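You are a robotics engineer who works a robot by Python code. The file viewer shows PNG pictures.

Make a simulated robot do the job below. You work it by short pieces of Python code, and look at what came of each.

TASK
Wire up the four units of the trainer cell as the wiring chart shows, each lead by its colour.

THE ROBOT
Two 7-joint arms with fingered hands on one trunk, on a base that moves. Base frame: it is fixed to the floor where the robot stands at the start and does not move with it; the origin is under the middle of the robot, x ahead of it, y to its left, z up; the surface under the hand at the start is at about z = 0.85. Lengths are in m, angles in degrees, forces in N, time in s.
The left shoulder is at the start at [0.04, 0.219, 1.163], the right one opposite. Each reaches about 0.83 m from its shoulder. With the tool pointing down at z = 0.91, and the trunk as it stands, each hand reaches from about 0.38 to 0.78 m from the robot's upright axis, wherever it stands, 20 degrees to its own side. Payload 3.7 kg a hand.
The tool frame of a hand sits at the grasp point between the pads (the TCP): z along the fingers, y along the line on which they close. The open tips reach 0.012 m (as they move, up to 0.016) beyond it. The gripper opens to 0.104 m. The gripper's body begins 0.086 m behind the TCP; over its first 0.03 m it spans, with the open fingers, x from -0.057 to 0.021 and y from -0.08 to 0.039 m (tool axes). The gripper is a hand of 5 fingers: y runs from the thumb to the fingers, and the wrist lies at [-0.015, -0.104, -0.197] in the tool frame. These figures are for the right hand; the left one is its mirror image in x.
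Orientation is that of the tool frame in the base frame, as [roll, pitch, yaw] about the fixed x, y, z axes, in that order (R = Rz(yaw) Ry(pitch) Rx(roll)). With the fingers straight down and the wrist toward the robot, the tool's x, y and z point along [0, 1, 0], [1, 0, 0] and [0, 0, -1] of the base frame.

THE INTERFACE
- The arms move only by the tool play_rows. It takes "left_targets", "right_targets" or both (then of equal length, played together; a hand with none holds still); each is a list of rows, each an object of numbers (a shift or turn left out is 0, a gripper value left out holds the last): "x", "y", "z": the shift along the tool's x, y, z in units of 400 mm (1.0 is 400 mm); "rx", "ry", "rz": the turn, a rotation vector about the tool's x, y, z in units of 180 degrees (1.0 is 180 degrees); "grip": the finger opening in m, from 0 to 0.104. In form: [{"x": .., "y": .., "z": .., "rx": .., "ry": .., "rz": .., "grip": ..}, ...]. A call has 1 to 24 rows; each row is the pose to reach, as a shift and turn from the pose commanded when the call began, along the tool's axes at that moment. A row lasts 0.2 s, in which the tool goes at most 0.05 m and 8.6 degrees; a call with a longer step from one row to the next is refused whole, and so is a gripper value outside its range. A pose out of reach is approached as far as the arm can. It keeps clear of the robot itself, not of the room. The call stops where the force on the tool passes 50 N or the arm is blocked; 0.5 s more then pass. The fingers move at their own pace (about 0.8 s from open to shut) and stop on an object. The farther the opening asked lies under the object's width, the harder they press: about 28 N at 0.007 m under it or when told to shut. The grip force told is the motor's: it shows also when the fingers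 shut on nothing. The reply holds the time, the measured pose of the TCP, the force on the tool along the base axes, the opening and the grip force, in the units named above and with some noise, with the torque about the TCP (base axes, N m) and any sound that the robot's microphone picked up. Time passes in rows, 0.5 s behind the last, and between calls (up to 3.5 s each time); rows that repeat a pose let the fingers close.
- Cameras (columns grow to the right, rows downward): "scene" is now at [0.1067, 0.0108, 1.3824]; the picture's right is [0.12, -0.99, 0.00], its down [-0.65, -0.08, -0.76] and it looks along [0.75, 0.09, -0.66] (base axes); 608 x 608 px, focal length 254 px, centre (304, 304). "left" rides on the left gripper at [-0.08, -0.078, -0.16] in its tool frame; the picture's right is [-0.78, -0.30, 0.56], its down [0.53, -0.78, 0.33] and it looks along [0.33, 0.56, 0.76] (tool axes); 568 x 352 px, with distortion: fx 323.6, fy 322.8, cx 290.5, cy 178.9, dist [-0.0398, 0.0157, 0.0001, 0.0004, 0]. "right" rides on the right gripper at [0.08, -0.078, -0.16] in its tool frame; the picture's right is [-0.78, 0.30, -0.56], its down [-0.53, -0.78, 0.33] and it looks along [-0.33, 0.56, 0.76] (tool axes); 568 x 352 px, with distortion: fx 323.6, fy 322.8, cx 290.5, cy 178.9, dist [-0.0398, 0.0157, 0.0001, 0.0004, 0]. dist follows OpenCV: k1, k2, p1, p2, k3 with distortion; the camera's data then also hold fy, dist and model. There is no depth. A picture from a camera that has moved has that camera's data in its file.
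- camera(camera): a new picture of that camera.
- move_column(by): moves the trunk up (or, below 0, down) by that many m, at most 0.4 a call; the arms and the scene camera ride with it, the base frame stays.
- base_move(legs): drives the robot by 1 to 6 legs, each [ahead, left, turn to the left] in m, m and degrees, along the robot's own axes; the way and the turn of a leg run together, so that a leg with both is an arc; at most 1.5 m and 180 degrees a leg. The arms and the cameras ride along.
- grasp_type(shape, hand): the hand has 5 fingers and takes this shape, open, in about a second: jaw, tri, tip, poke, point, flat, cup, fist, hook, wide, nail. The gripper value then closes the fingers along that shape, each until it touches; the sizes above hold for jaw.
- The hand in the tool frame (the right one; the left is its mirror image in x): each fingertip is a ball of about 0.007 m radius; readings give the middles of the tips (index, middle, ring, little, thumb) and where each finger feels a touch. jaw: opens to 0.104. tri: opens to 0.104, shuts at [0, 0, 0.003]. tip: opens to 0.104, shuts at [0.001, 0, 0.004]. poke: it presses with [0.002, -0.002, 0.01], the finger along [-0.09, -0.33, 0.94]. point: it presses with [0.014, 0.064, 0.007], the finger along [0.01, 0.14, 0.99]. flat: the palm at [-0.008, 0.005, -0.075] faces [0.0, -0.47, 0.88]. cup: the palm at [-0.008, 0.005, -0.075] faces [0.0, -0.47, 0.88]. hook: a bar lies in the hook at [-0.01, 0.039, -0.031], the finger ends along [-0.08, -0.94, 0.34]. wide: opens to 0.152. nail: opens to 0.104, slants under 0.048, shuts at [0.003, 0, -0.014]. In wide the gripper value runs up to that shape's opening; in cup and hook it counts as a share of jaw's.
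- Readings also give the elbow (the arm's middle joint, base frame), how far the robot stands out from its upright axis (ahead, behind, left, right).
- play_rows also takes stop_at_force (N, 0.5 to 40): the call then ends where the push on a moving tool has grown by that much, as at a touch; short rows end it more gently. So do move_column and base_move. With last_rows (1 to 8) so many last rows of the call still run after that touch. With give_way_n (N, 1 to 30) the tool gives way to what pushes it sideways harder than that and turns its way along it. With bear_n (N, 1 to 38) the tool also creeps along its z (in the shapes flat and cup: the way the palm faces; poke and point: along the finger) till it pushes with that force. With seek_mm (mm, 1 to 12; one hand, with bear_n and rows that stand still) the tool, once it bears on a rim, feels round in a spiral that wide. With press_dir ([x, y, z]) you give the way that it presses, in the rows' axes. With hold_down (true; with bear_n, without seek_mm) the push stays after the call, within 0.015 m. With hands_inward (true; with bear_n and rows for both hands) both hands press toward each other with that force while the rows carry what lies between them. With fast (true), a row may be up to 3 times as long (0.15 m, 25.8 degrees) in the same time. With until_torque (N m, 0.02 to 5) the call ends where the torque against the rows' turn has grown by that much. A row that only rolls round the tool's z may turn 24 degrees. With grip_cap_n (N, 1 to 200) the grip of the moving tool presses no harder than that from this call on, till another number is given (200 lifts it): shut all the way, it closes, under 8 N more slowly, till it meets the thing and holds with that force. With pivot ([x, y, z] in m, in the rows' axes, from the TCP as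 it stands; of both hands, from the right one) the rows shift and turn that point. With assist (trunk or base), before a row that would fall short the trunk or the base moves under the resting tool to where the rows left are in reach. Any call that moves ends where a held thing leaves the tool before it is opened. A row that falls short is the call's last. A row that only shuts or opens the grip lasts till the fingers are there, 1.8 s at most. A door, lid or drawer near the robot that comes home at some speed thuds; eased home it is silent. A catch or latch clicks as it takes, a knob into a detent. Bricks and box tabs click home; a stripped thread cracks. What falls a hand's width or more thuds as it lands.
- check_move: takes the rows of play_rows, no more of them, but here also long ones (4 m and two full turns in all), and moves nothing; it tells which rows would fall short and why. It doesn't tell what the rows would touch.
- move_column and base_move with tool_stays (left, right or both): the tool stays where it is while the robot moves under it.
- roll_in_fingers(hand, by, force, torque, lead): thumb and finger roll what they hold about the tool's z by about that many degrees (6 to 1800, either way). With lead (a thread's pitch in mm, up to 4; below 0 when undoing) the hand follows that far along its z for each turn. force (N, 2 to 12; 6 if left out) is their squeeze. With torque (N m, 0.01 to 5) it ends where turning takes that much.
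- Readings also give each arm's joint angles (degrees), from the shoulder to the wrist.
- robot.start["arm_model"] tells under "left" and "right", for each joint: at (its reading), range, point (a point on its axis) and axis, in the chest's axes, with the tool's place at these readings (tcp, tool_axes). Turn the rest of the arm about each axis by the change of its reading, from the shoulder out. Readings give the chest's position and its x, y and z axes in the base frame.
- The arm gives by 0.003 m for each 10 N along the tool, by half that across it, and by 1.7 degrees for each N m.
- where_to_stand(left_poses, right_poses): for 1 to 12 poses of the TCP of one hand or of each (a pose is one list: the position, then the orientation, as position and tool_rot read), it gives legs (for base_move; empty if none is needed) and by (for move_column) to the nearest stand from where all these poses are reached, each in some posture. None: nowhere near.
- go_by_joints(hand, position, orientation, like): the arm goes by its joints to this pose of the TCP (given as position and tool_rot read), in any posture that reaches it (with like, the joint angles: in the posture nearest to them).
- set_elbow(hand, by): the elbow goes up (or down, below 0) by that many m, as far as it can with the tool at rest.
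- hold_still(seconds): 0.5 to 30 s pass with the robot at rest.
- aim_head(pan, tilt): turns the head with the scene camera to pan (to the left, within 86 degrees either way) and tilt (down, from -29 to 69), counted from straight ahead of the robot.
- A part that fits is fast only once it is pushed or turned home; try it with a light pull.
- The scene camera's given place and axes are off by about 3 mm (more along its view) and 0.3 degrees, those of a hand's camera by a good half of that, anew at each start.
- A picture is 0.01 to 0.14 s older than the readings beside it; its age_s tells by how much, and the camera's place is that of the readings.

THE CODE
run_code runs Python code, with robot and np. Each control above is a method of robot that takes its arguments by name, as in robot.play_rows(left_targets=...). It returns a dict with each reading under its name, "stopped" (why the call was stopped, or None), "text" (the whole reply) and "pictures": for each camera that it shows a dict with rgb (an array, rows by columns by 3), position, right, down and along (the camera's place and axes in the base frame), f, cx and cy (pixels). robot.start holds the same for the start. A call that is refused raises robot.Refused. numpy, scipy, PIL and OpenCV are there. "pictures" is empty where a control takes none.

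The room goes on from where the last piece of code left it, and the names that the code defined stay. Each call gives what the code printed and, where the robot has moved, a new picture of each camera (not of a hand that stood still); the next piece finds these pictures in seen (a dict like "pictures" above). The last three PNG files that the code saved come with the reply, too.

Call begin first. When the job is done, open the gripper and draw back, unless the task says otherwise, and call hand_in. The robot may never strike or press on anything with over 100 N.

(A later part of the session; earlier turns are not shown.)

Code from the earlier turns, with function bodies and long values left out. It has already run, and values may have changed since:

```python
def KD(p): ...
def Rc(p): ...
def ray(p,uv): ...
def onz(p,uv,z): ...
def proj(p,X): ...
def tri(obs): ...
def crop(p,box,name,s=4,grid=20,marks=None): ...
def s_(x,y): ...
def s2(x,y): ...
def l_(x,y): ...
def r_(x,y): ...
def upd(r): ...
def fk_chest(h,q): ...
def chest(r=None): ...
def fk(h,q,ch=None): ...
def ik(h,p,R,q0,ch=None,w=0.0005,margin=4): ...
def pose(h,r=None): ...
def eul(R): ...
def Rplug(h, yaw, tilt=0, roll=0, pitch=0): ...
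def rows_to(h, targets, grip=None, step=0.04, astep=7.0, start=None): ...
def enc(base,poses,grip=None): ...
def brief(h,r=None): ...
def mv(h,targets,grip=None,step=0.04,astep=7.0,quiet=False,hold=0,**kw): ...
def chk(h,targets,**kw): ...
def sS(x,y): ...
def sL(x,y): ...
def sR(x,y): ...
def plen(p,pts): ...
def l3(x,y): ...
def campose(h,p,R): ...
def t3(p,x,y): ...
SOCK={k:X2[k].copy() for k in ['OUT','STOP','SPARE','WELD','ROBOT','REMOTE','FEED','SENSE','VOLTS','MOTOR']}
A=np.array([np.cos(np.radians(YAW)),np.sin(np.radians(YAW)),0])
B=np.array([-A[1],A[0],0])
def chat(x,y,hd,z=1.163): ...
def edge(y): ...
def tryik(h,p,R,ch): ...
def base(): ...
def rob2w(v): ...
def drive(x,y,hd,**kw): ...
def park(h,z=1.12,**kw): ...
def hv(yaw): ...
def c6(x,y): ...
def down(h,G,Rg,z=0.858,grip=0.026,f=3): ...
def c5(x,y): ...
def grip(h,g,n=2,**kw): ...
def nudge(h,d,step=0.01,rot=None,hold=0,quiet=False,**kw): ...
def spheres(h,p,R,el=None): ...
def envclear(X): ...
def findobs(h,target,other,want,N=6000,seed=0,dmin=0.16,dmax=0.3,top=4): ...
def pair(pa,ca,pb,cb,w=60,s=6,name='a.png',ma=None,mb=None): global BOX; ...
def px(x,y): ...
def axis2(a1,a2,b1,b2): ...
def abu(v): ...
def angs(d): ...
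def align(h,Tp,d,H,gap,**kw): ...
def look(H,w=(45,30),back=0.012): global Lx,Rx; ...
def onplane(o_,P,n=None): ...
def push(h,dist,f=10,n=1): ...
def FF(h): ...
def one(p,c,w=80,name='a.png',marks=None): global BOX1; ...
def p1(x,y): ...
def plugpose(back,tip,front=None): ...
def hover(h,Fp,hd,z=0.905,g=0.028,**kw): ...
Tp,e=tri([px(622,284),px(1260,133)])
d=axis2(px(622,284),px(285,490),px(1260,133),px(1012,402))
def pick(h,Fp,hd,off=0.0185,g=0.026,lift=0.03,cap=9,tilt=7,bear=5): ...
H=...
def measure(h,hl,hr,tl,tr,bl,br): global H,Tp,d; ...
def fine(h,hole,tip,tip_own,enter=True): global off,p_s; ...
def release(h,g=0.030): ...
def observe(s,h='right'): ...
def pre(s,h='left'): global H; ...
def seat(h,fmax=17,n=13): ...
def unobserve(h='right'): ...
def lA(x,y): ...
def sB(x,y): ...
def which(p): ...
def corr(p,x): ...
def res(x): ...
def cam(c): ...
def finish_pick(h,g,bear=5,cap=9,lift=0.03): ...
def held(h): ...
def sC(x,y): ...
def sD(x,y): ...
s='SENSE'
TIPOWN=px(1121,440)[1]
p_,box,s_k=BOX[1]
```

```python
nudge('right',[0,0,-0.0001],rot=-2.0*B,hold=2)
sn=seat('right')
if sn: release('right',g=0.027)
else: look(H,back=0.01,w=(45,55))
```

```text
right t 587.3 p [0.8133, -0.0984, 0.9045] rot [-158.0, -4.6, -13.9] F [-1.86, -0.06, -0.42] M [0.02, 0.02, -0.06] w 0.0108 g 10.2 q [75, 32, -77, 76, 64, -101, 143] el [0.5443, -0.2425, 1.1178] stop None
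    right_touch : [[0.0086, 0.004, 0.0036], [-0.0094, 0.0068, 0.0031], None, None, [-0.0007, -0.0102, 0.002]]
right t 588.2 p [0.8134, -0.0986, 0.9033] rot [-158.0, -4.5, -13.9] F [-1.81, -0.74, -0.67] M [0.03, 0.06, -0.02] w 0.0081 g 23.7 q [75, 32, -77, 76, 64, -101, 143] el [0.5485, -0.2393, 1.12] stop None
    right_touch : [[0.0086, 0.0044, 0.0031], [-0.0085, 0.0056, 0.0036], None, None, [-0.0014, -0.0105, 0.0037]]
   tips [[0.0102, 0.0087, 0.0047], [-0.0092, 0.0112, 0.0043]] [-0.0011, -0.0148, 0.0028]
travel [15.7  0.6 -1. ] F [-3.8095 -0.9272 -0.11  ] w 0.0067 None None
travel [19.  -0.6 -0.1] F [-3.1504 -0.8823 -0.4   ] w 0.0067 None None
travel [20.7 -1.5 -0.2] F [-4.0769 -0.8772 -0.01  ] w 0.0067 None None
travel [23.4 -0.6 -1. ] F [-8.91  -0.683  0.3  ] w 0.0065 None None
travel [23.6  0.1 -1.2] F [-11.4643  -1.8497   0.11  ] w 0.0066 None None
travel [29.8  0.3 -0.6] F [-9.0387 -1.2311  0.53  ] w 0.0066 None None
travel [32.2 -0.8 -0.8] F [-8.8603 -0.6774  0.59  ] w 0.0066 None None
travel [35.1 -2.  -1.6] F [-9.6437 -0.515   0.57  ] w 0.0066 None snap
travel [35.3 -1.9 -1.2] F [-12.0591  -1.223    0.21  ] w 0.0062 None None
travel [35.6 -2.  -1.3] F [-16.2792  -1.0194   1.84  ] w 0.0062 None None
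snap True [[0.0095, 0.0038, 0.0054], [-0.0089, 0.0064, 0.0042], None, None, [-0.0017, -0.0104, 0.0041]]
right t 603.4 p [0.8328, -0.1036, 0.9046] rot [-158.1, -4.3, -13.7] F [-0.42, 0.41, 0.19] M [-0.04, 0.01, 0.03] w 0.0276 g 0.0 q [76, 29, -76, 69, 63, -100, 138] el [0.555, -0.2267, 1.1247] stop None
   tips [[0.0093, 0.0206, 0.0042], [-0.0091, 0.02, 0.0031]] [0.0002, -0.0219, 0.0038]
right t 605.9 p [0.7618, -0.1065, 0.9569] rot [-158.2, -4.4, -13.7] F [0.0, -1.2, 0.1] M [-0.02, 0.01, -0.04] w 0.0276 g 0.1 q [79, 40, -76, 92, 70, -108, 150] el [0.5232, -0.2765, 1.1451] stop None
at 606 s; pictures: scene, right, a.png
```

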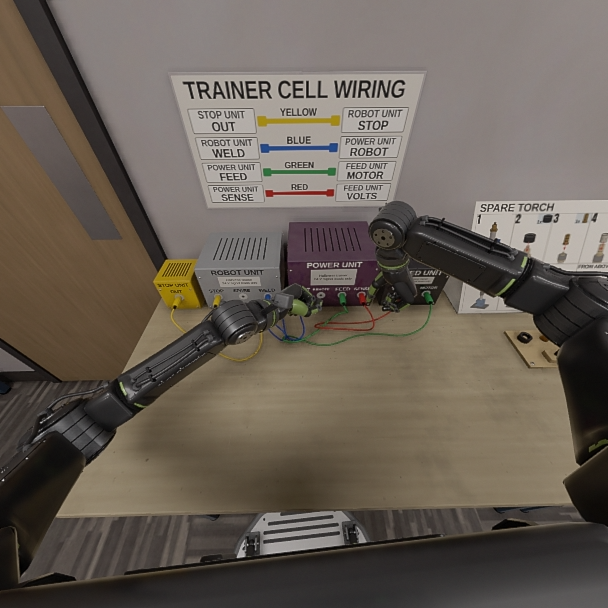

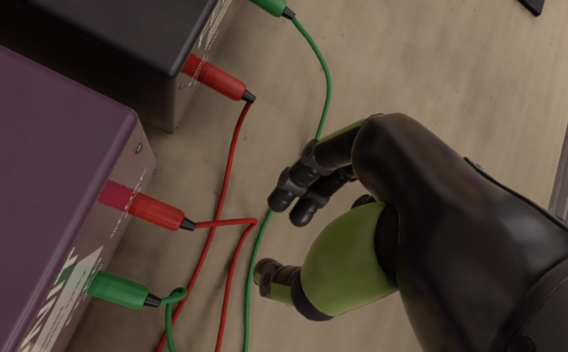

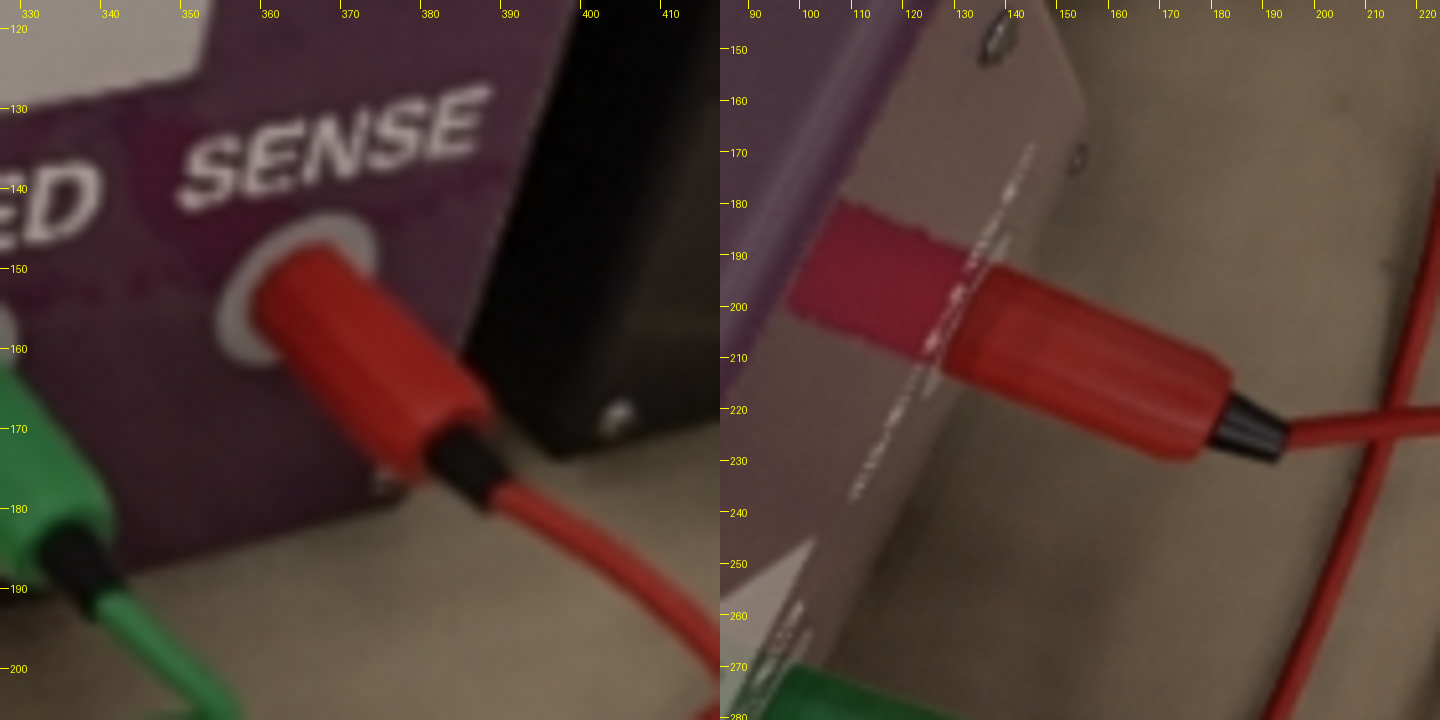

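```python
unobserve('left')
mv('right',(np.array([0.715,-0.13,1.0]),Rplug('right',5,5,15)),hold=1)
Ra=cam('right')
mv('right',[(np.array([0.68,-0.15,1.04]),Rplug('right',30,7,10)),(rob2w([0.36,-0.32,1.1]),Rplug('right',80,0))])
mv('left',(np.array([0.745,0.33,1.0]),Rplug('left',-22,5,-15)),hold=1)
La=cam('left')
mv('left',(np.array([0.72,0.20,1.0]),Rplug('left',-28,5,-15)),hold=1)
Lb=cam('left')
def marks(names): return [SOCK[k]-t*A for k in names for t in (0,0.034)]
crop(Ra,(0,0,330,352),'a.png',3,marks=proj(Ra,marks(['FEED','SENSE','VOLTS','MOTOR'])))
crop(La,(250,0,568,352),'b.png',3,marks=proj(La,marks(['OUT','STOP','WELD'])))
crop(Lb,(250,0,568,352),'c.png',3,marks=proj(Lb,marks(['STOP','WELD','ROBOT'])))
```

```text
left t 608.3 p [0.6835, 0.3255, 1.0976] rot [-179.8, 10.3, 87.9] F [-0.4, 0.0, -0.1] M [0.03, -0.02, 0.02] w 0.0001 g 0.0 q [72, 59, -44, 130, 71, -95, 65] el [0.4883, 0.6159, 1.1423] stop None
right t 610.3 p [0.7135, -0.1311, 1.003] rot [-164.8, -4.9, 3.6] F [-0.4, -1.0, 0.3] M [0.01, 0.02, -0.02] w 0.0276 g 0.0 q [88, 49, -83, 108, 73, -110, 139] el [0.4939, -0.3131, 1.1908] stop None
right t 613.2 p [0.6007, -0.1912, 1.0973] rot [179.9, 0.2, 80.1] F [0.2, -0.6, 0.2] M [0.02, -0.03, 0.04] w 0.0276 g 0.1 q [97, 86, -71, 138, 78, -87, 57] el [0.3053, -0.3938, 1.2057] stop None
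left t 615.8 p [0.7448, 0.3301, 0.9986] rot [-164.9, 4.7, 159.0] F [0.2, 0.5, 0.2] M [0.01, -0.01, 0.01] w 0.0001 g 0.1 q [76, 42, -68, 107, 63, -116, 128] el [0.5574, 0.5445, 1.1391] stop None
left t 617.3 p [0.7191, 0.199, 0.9987] rot [-164.9, 4.9, 153.6] F [-0.2, 0.3, 0.2] M [0.02, 0.01, -0.04] w 0.0001 g 0.1 q [84, 23, -78, 103, 69, -115, 141] el [0.6065, 0.4534, 1.1619] stop None
at 617 s; pictures: scene, right, left, a.png, b.png, c.png
```

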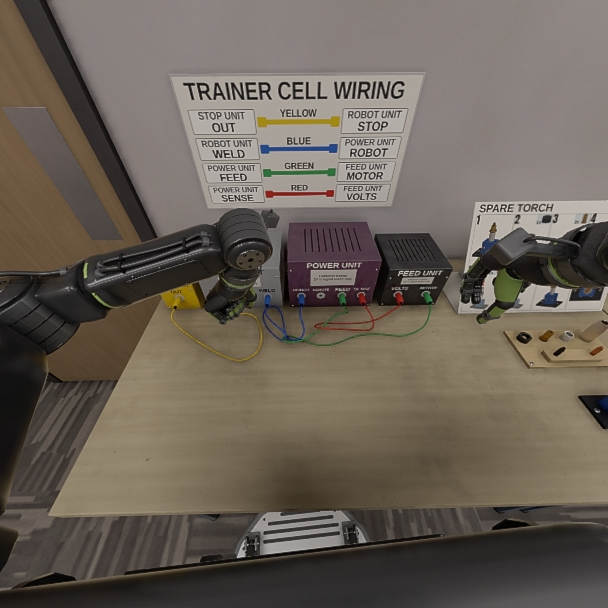

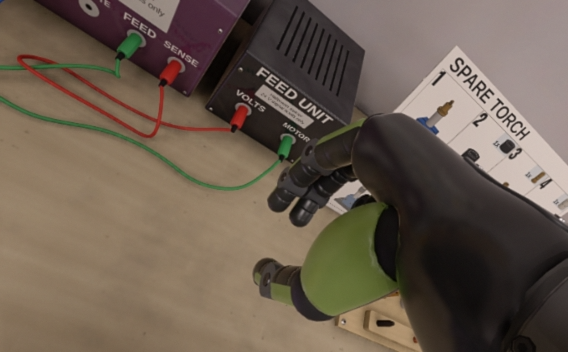

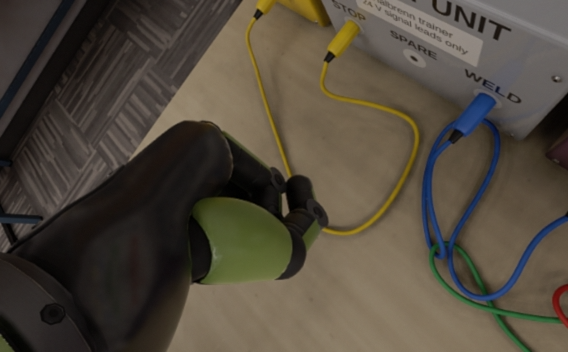

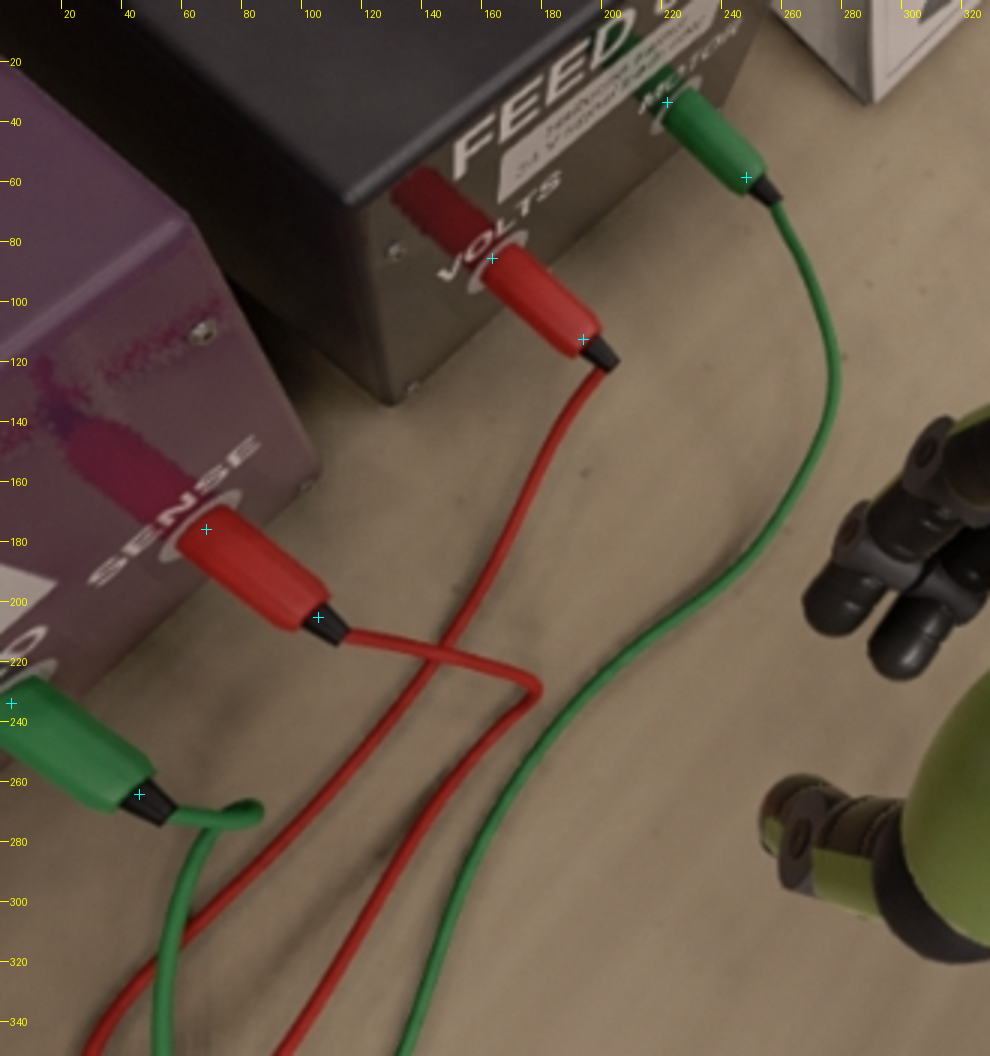

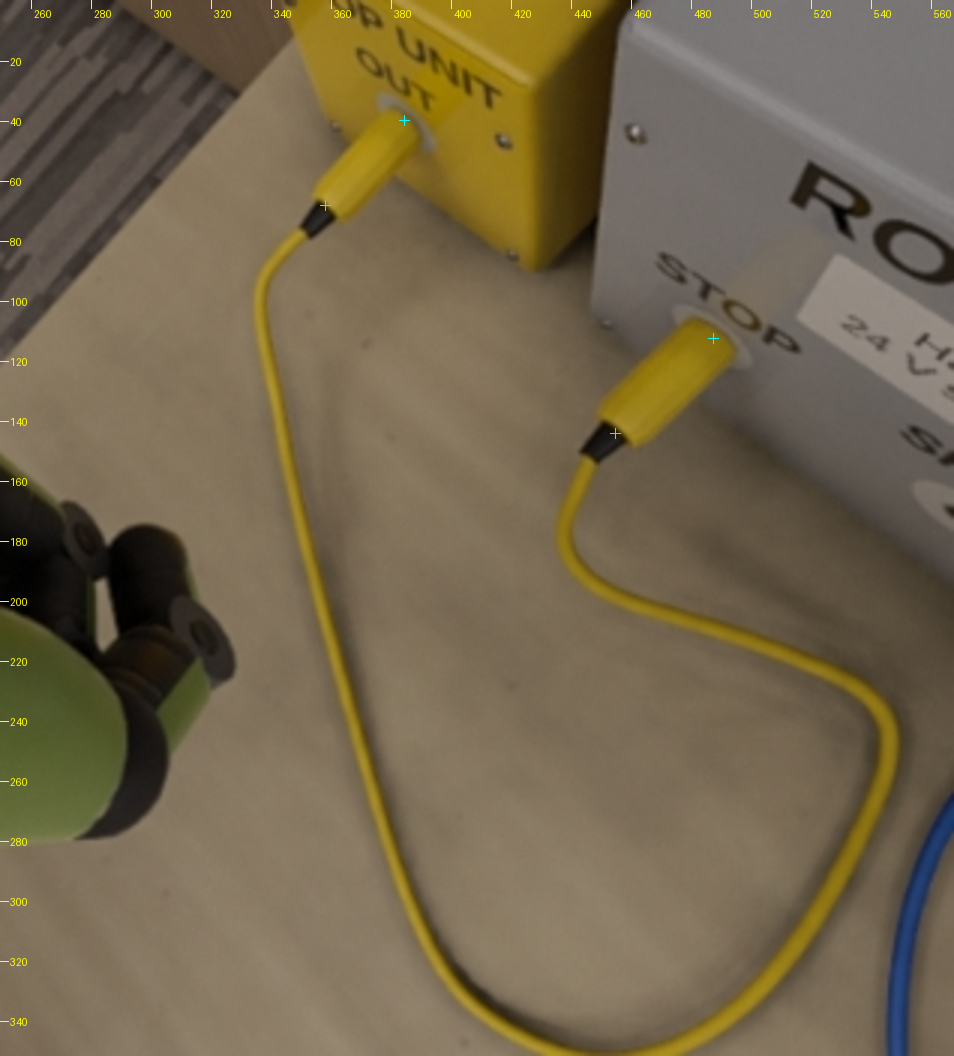

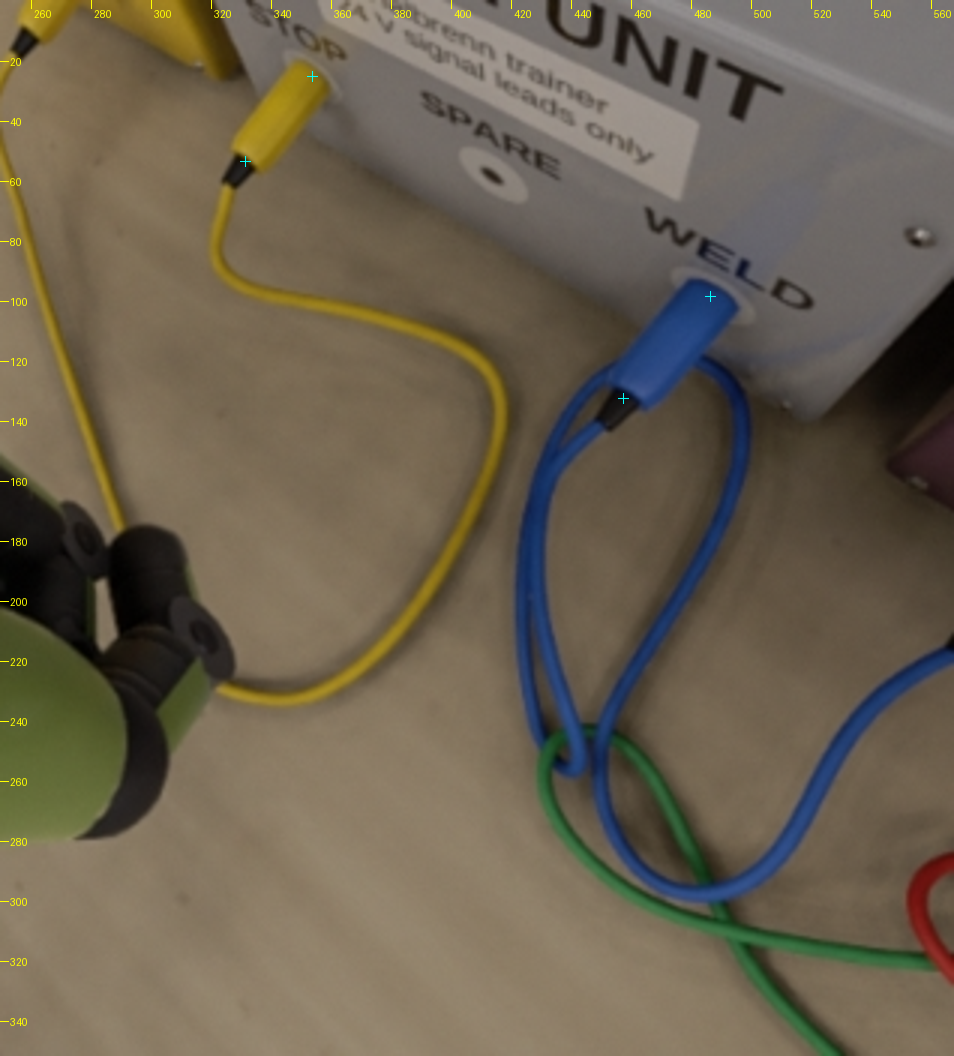

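```python
print(base())
print({k:np.round(v,3) if not isinstance(v,(dict,tuple)) else v for k,v in SOCK.items()})
r=mv('left',[(np.array([0.70,0.10,1.0]),Rplug('left',-28,0,0))])
```

```text
[ 0.2551  0.1432 -2.5   ]
{'OUT': array([0.909, 0.411, 0.901]), 'STOP': array([0.896, 0.302, 0.901]), 'SPARE': array([0.888, 0.233, 0.902]), 'WELD': array([0.88 , 0.164, 0.902]), 'ROBOT': array([0.868, 0.07 , 0.904]), 'REMOTE': array([0.862, 0.016, 0.904]), 'FEED': array([ 0.856, -0.044,  0.903]), 'SENSE': array([ 0.85 , -0.098,  0.903]), 'VOLTS': array([ 0.842, -0.203,  0.899]), 'MOTOR': array([ 0.834, -0.284,  0.896])}
left t 618.4 p [0.7002, 0.1012, 0.9993] rot [179.6, 0.1, 151.8] F [-0.7, -0.7, 1.0] M [0.04, -0.01, 0.01] w 0.0001 g 0.0 q [98, -3, -97, 85, 80, -116, 149] el [0.616, 0.3101, 1.2303] stop None
at 618 s; pictures: scene, left
```

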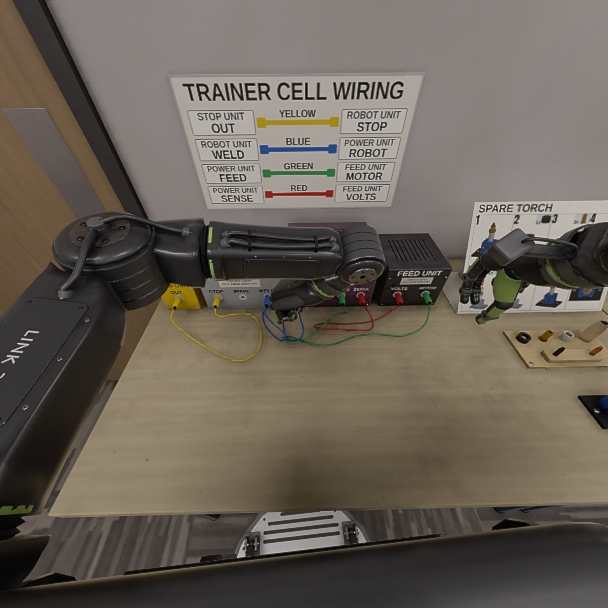

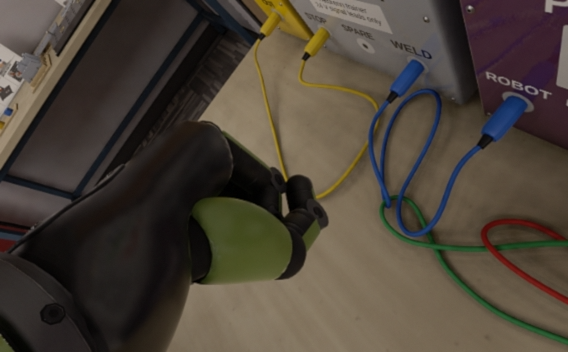

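```python
from PIL import Image
im=Image.fromarray(seen['left']['rgb'].astype('uint8')).crop((368,20,568,180)).resize((1000,800),Image.LANCZOS); im.save('z.png')
r=mv('left',[(np.array([0.68,0.25,1.05]),Rplug('left',-50,5,-8)),(rob2w([0.38,0.34,1.1]),Rplug('left',base()[2]-95,0,0))])
```

```text
left t 621.6 p [0.6498, 0.4651, 1.1016] rot [-179.9, 0.3, 82.6] F [0.5, -0.9, -0.1] M [-0.01, -0.01, -0.01] w 0.0001 g 0.0 q [122, 90, -97, 129, 85, -79, 36] el [0.3407, 0.6743, 1.1965] stop None
at 622 s; pictures: scene, left, z.png
```

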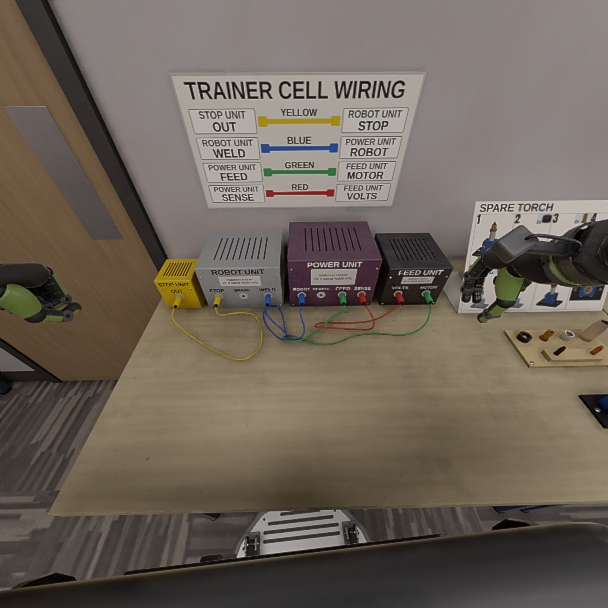

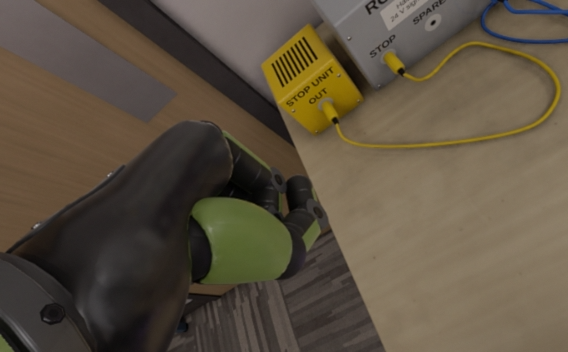

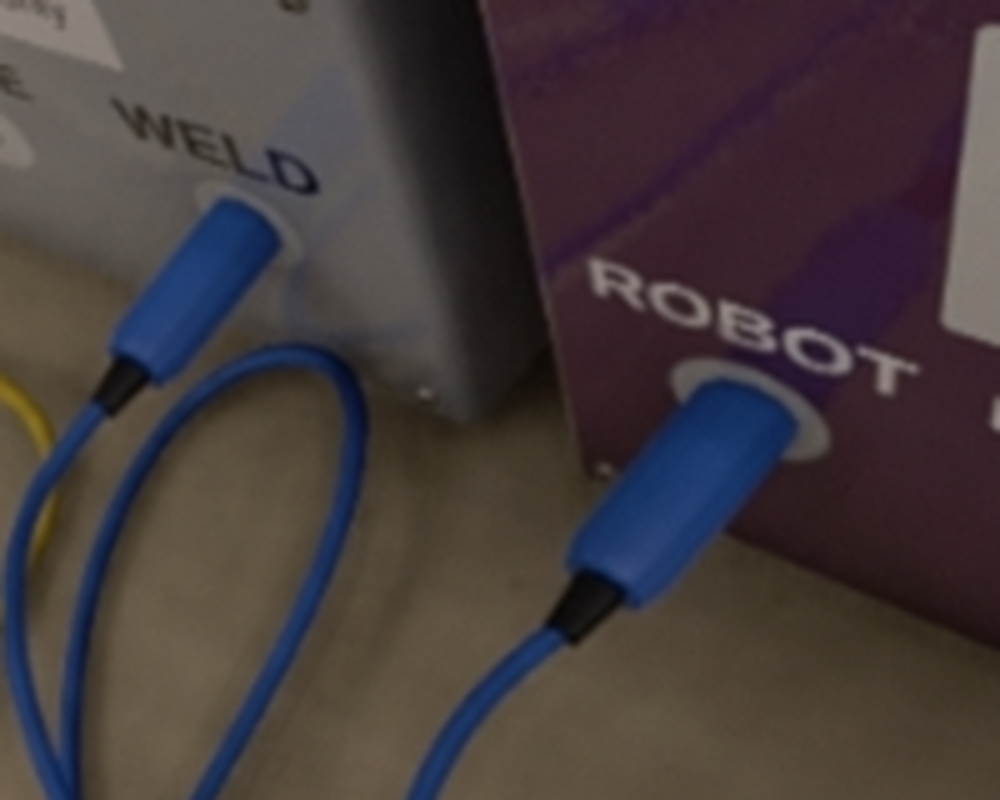

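```python
for h in ('left','right'):
    r=robot.grasp_type(shape='jaw',hand=h); print(r['stopped'])
r=robot.hold_still(seconds=3); print(r['text'][:1500])
p=robot.camera(camera='scene')['pictures']['scene']
Image.fromarray(p['rgb'].astype('uint8')).crop((140,60,470,380)).resize((1155,1120),Image.LANCZOS).save('final.png')
```

```text
None
None
clock: 626.4
left_position: [0.6497, 0.4652, 1.1015]
left_tool_rot: [-179.9, 0.3, 82.6]
left_ft_force: [0.1, -0.3, -0.1]
left_mean force: [0.08, -0.07, 0.01]
left_moment: [-0.04, -0.02, -0.02]
left_width: 0.0946
left_grasp_force: 0.2
left_shape: jaw
left_fingertips: [[-0.007, 0.0583, 0.0035], [0.0113, 0.0588, 0.004], [0.0273, 0.0592, -0.0003], [0.0438, 0.0568, -0.019], [0.0001, -0.0606, 0.0008]]
left_joint angles: [121.8, 89.5, -96.7, 129.3, 84.7, -79.1, 36.5]
left_elbow: [0.3375, 0.6785, 1.1981]
right_position: [0.6002, -0.1887, 1.0964]
right_tool_rot: [180.0, 0.1, 79.9]
right_ft_force: [-1.0, -0.3, 0.3]
right_mean force: [0.09, 0.16, 0.06]
right_moment: [0.0, 0.01, 0.01]
right_width: 0.0951
right_grasp_force: 0.1
right_shape: jaw
right_fingertips: [[0.0061, 0.058, 0.0029], [-0.0114, 0.0589, 0.0041], [-0.0277, 0.0596, 0.0003], [-0.0432, 0.0554, -0.0177], [-0.0007, -0.0584, 0.0002]]
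right_joint angles: [98.4, 85.6, -71.6, 137.1, 78.4, -88.2, 57.4]
right_elbow: [0.308, -0.3947, 1.203]
trunk travel left (down, up): [-0.427, 0.044]
robot x, y, heading: [0.2551, 0.1432, -2.5]
stands out: [0.456, 0.327, 0.602, 0.601]
chest position: [0.2522, 0.1435, 1.1873]
chest axes: [[0.9988, -0.0494, -0.0005], [0.0494, 0.9988, -0.0001], [0.0005, 0.0001, 1.0]]
head pan, tilt: [-5.1, 45.9]
at 626 s; pictures: scene, right, left, final.png
```

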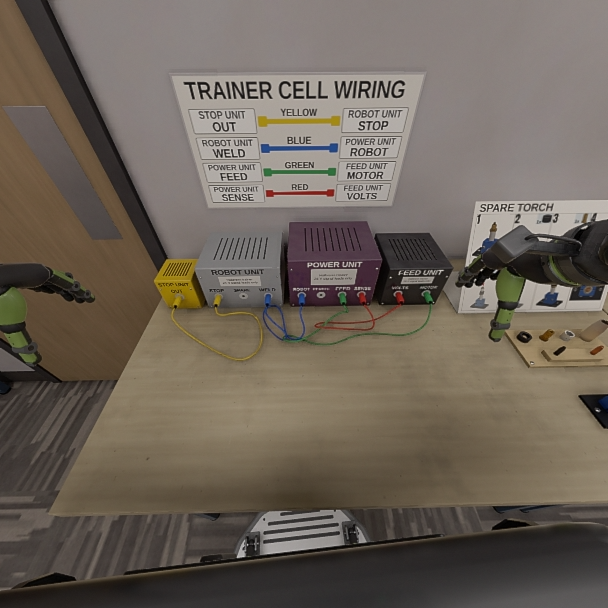

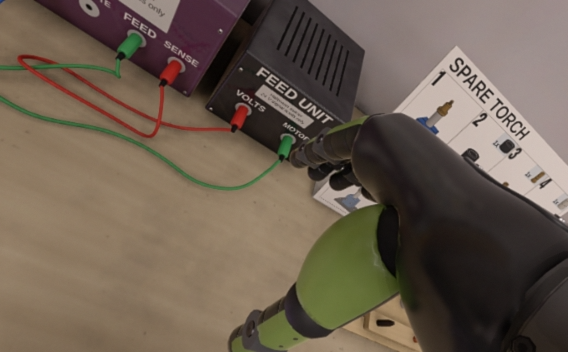

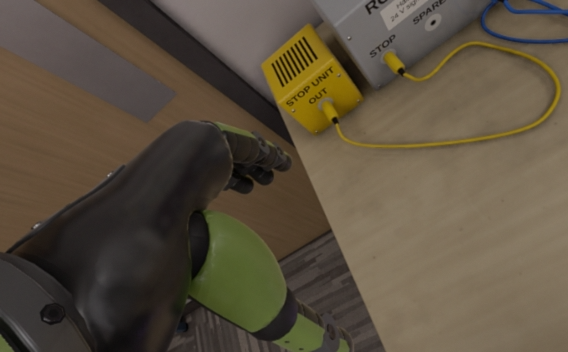

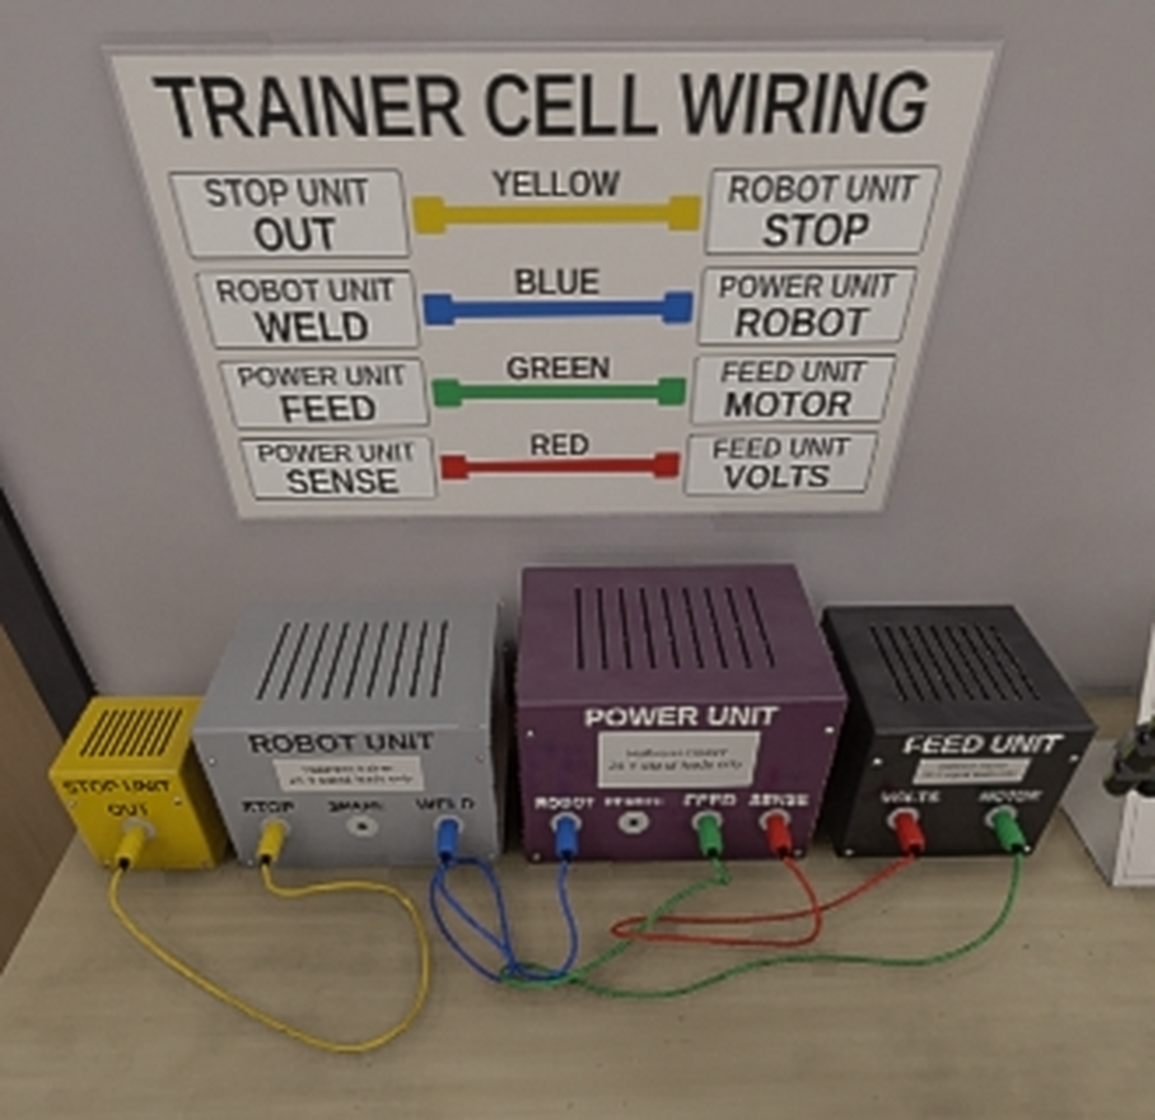

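Request:
hand_in()

```text
Handed in.
```

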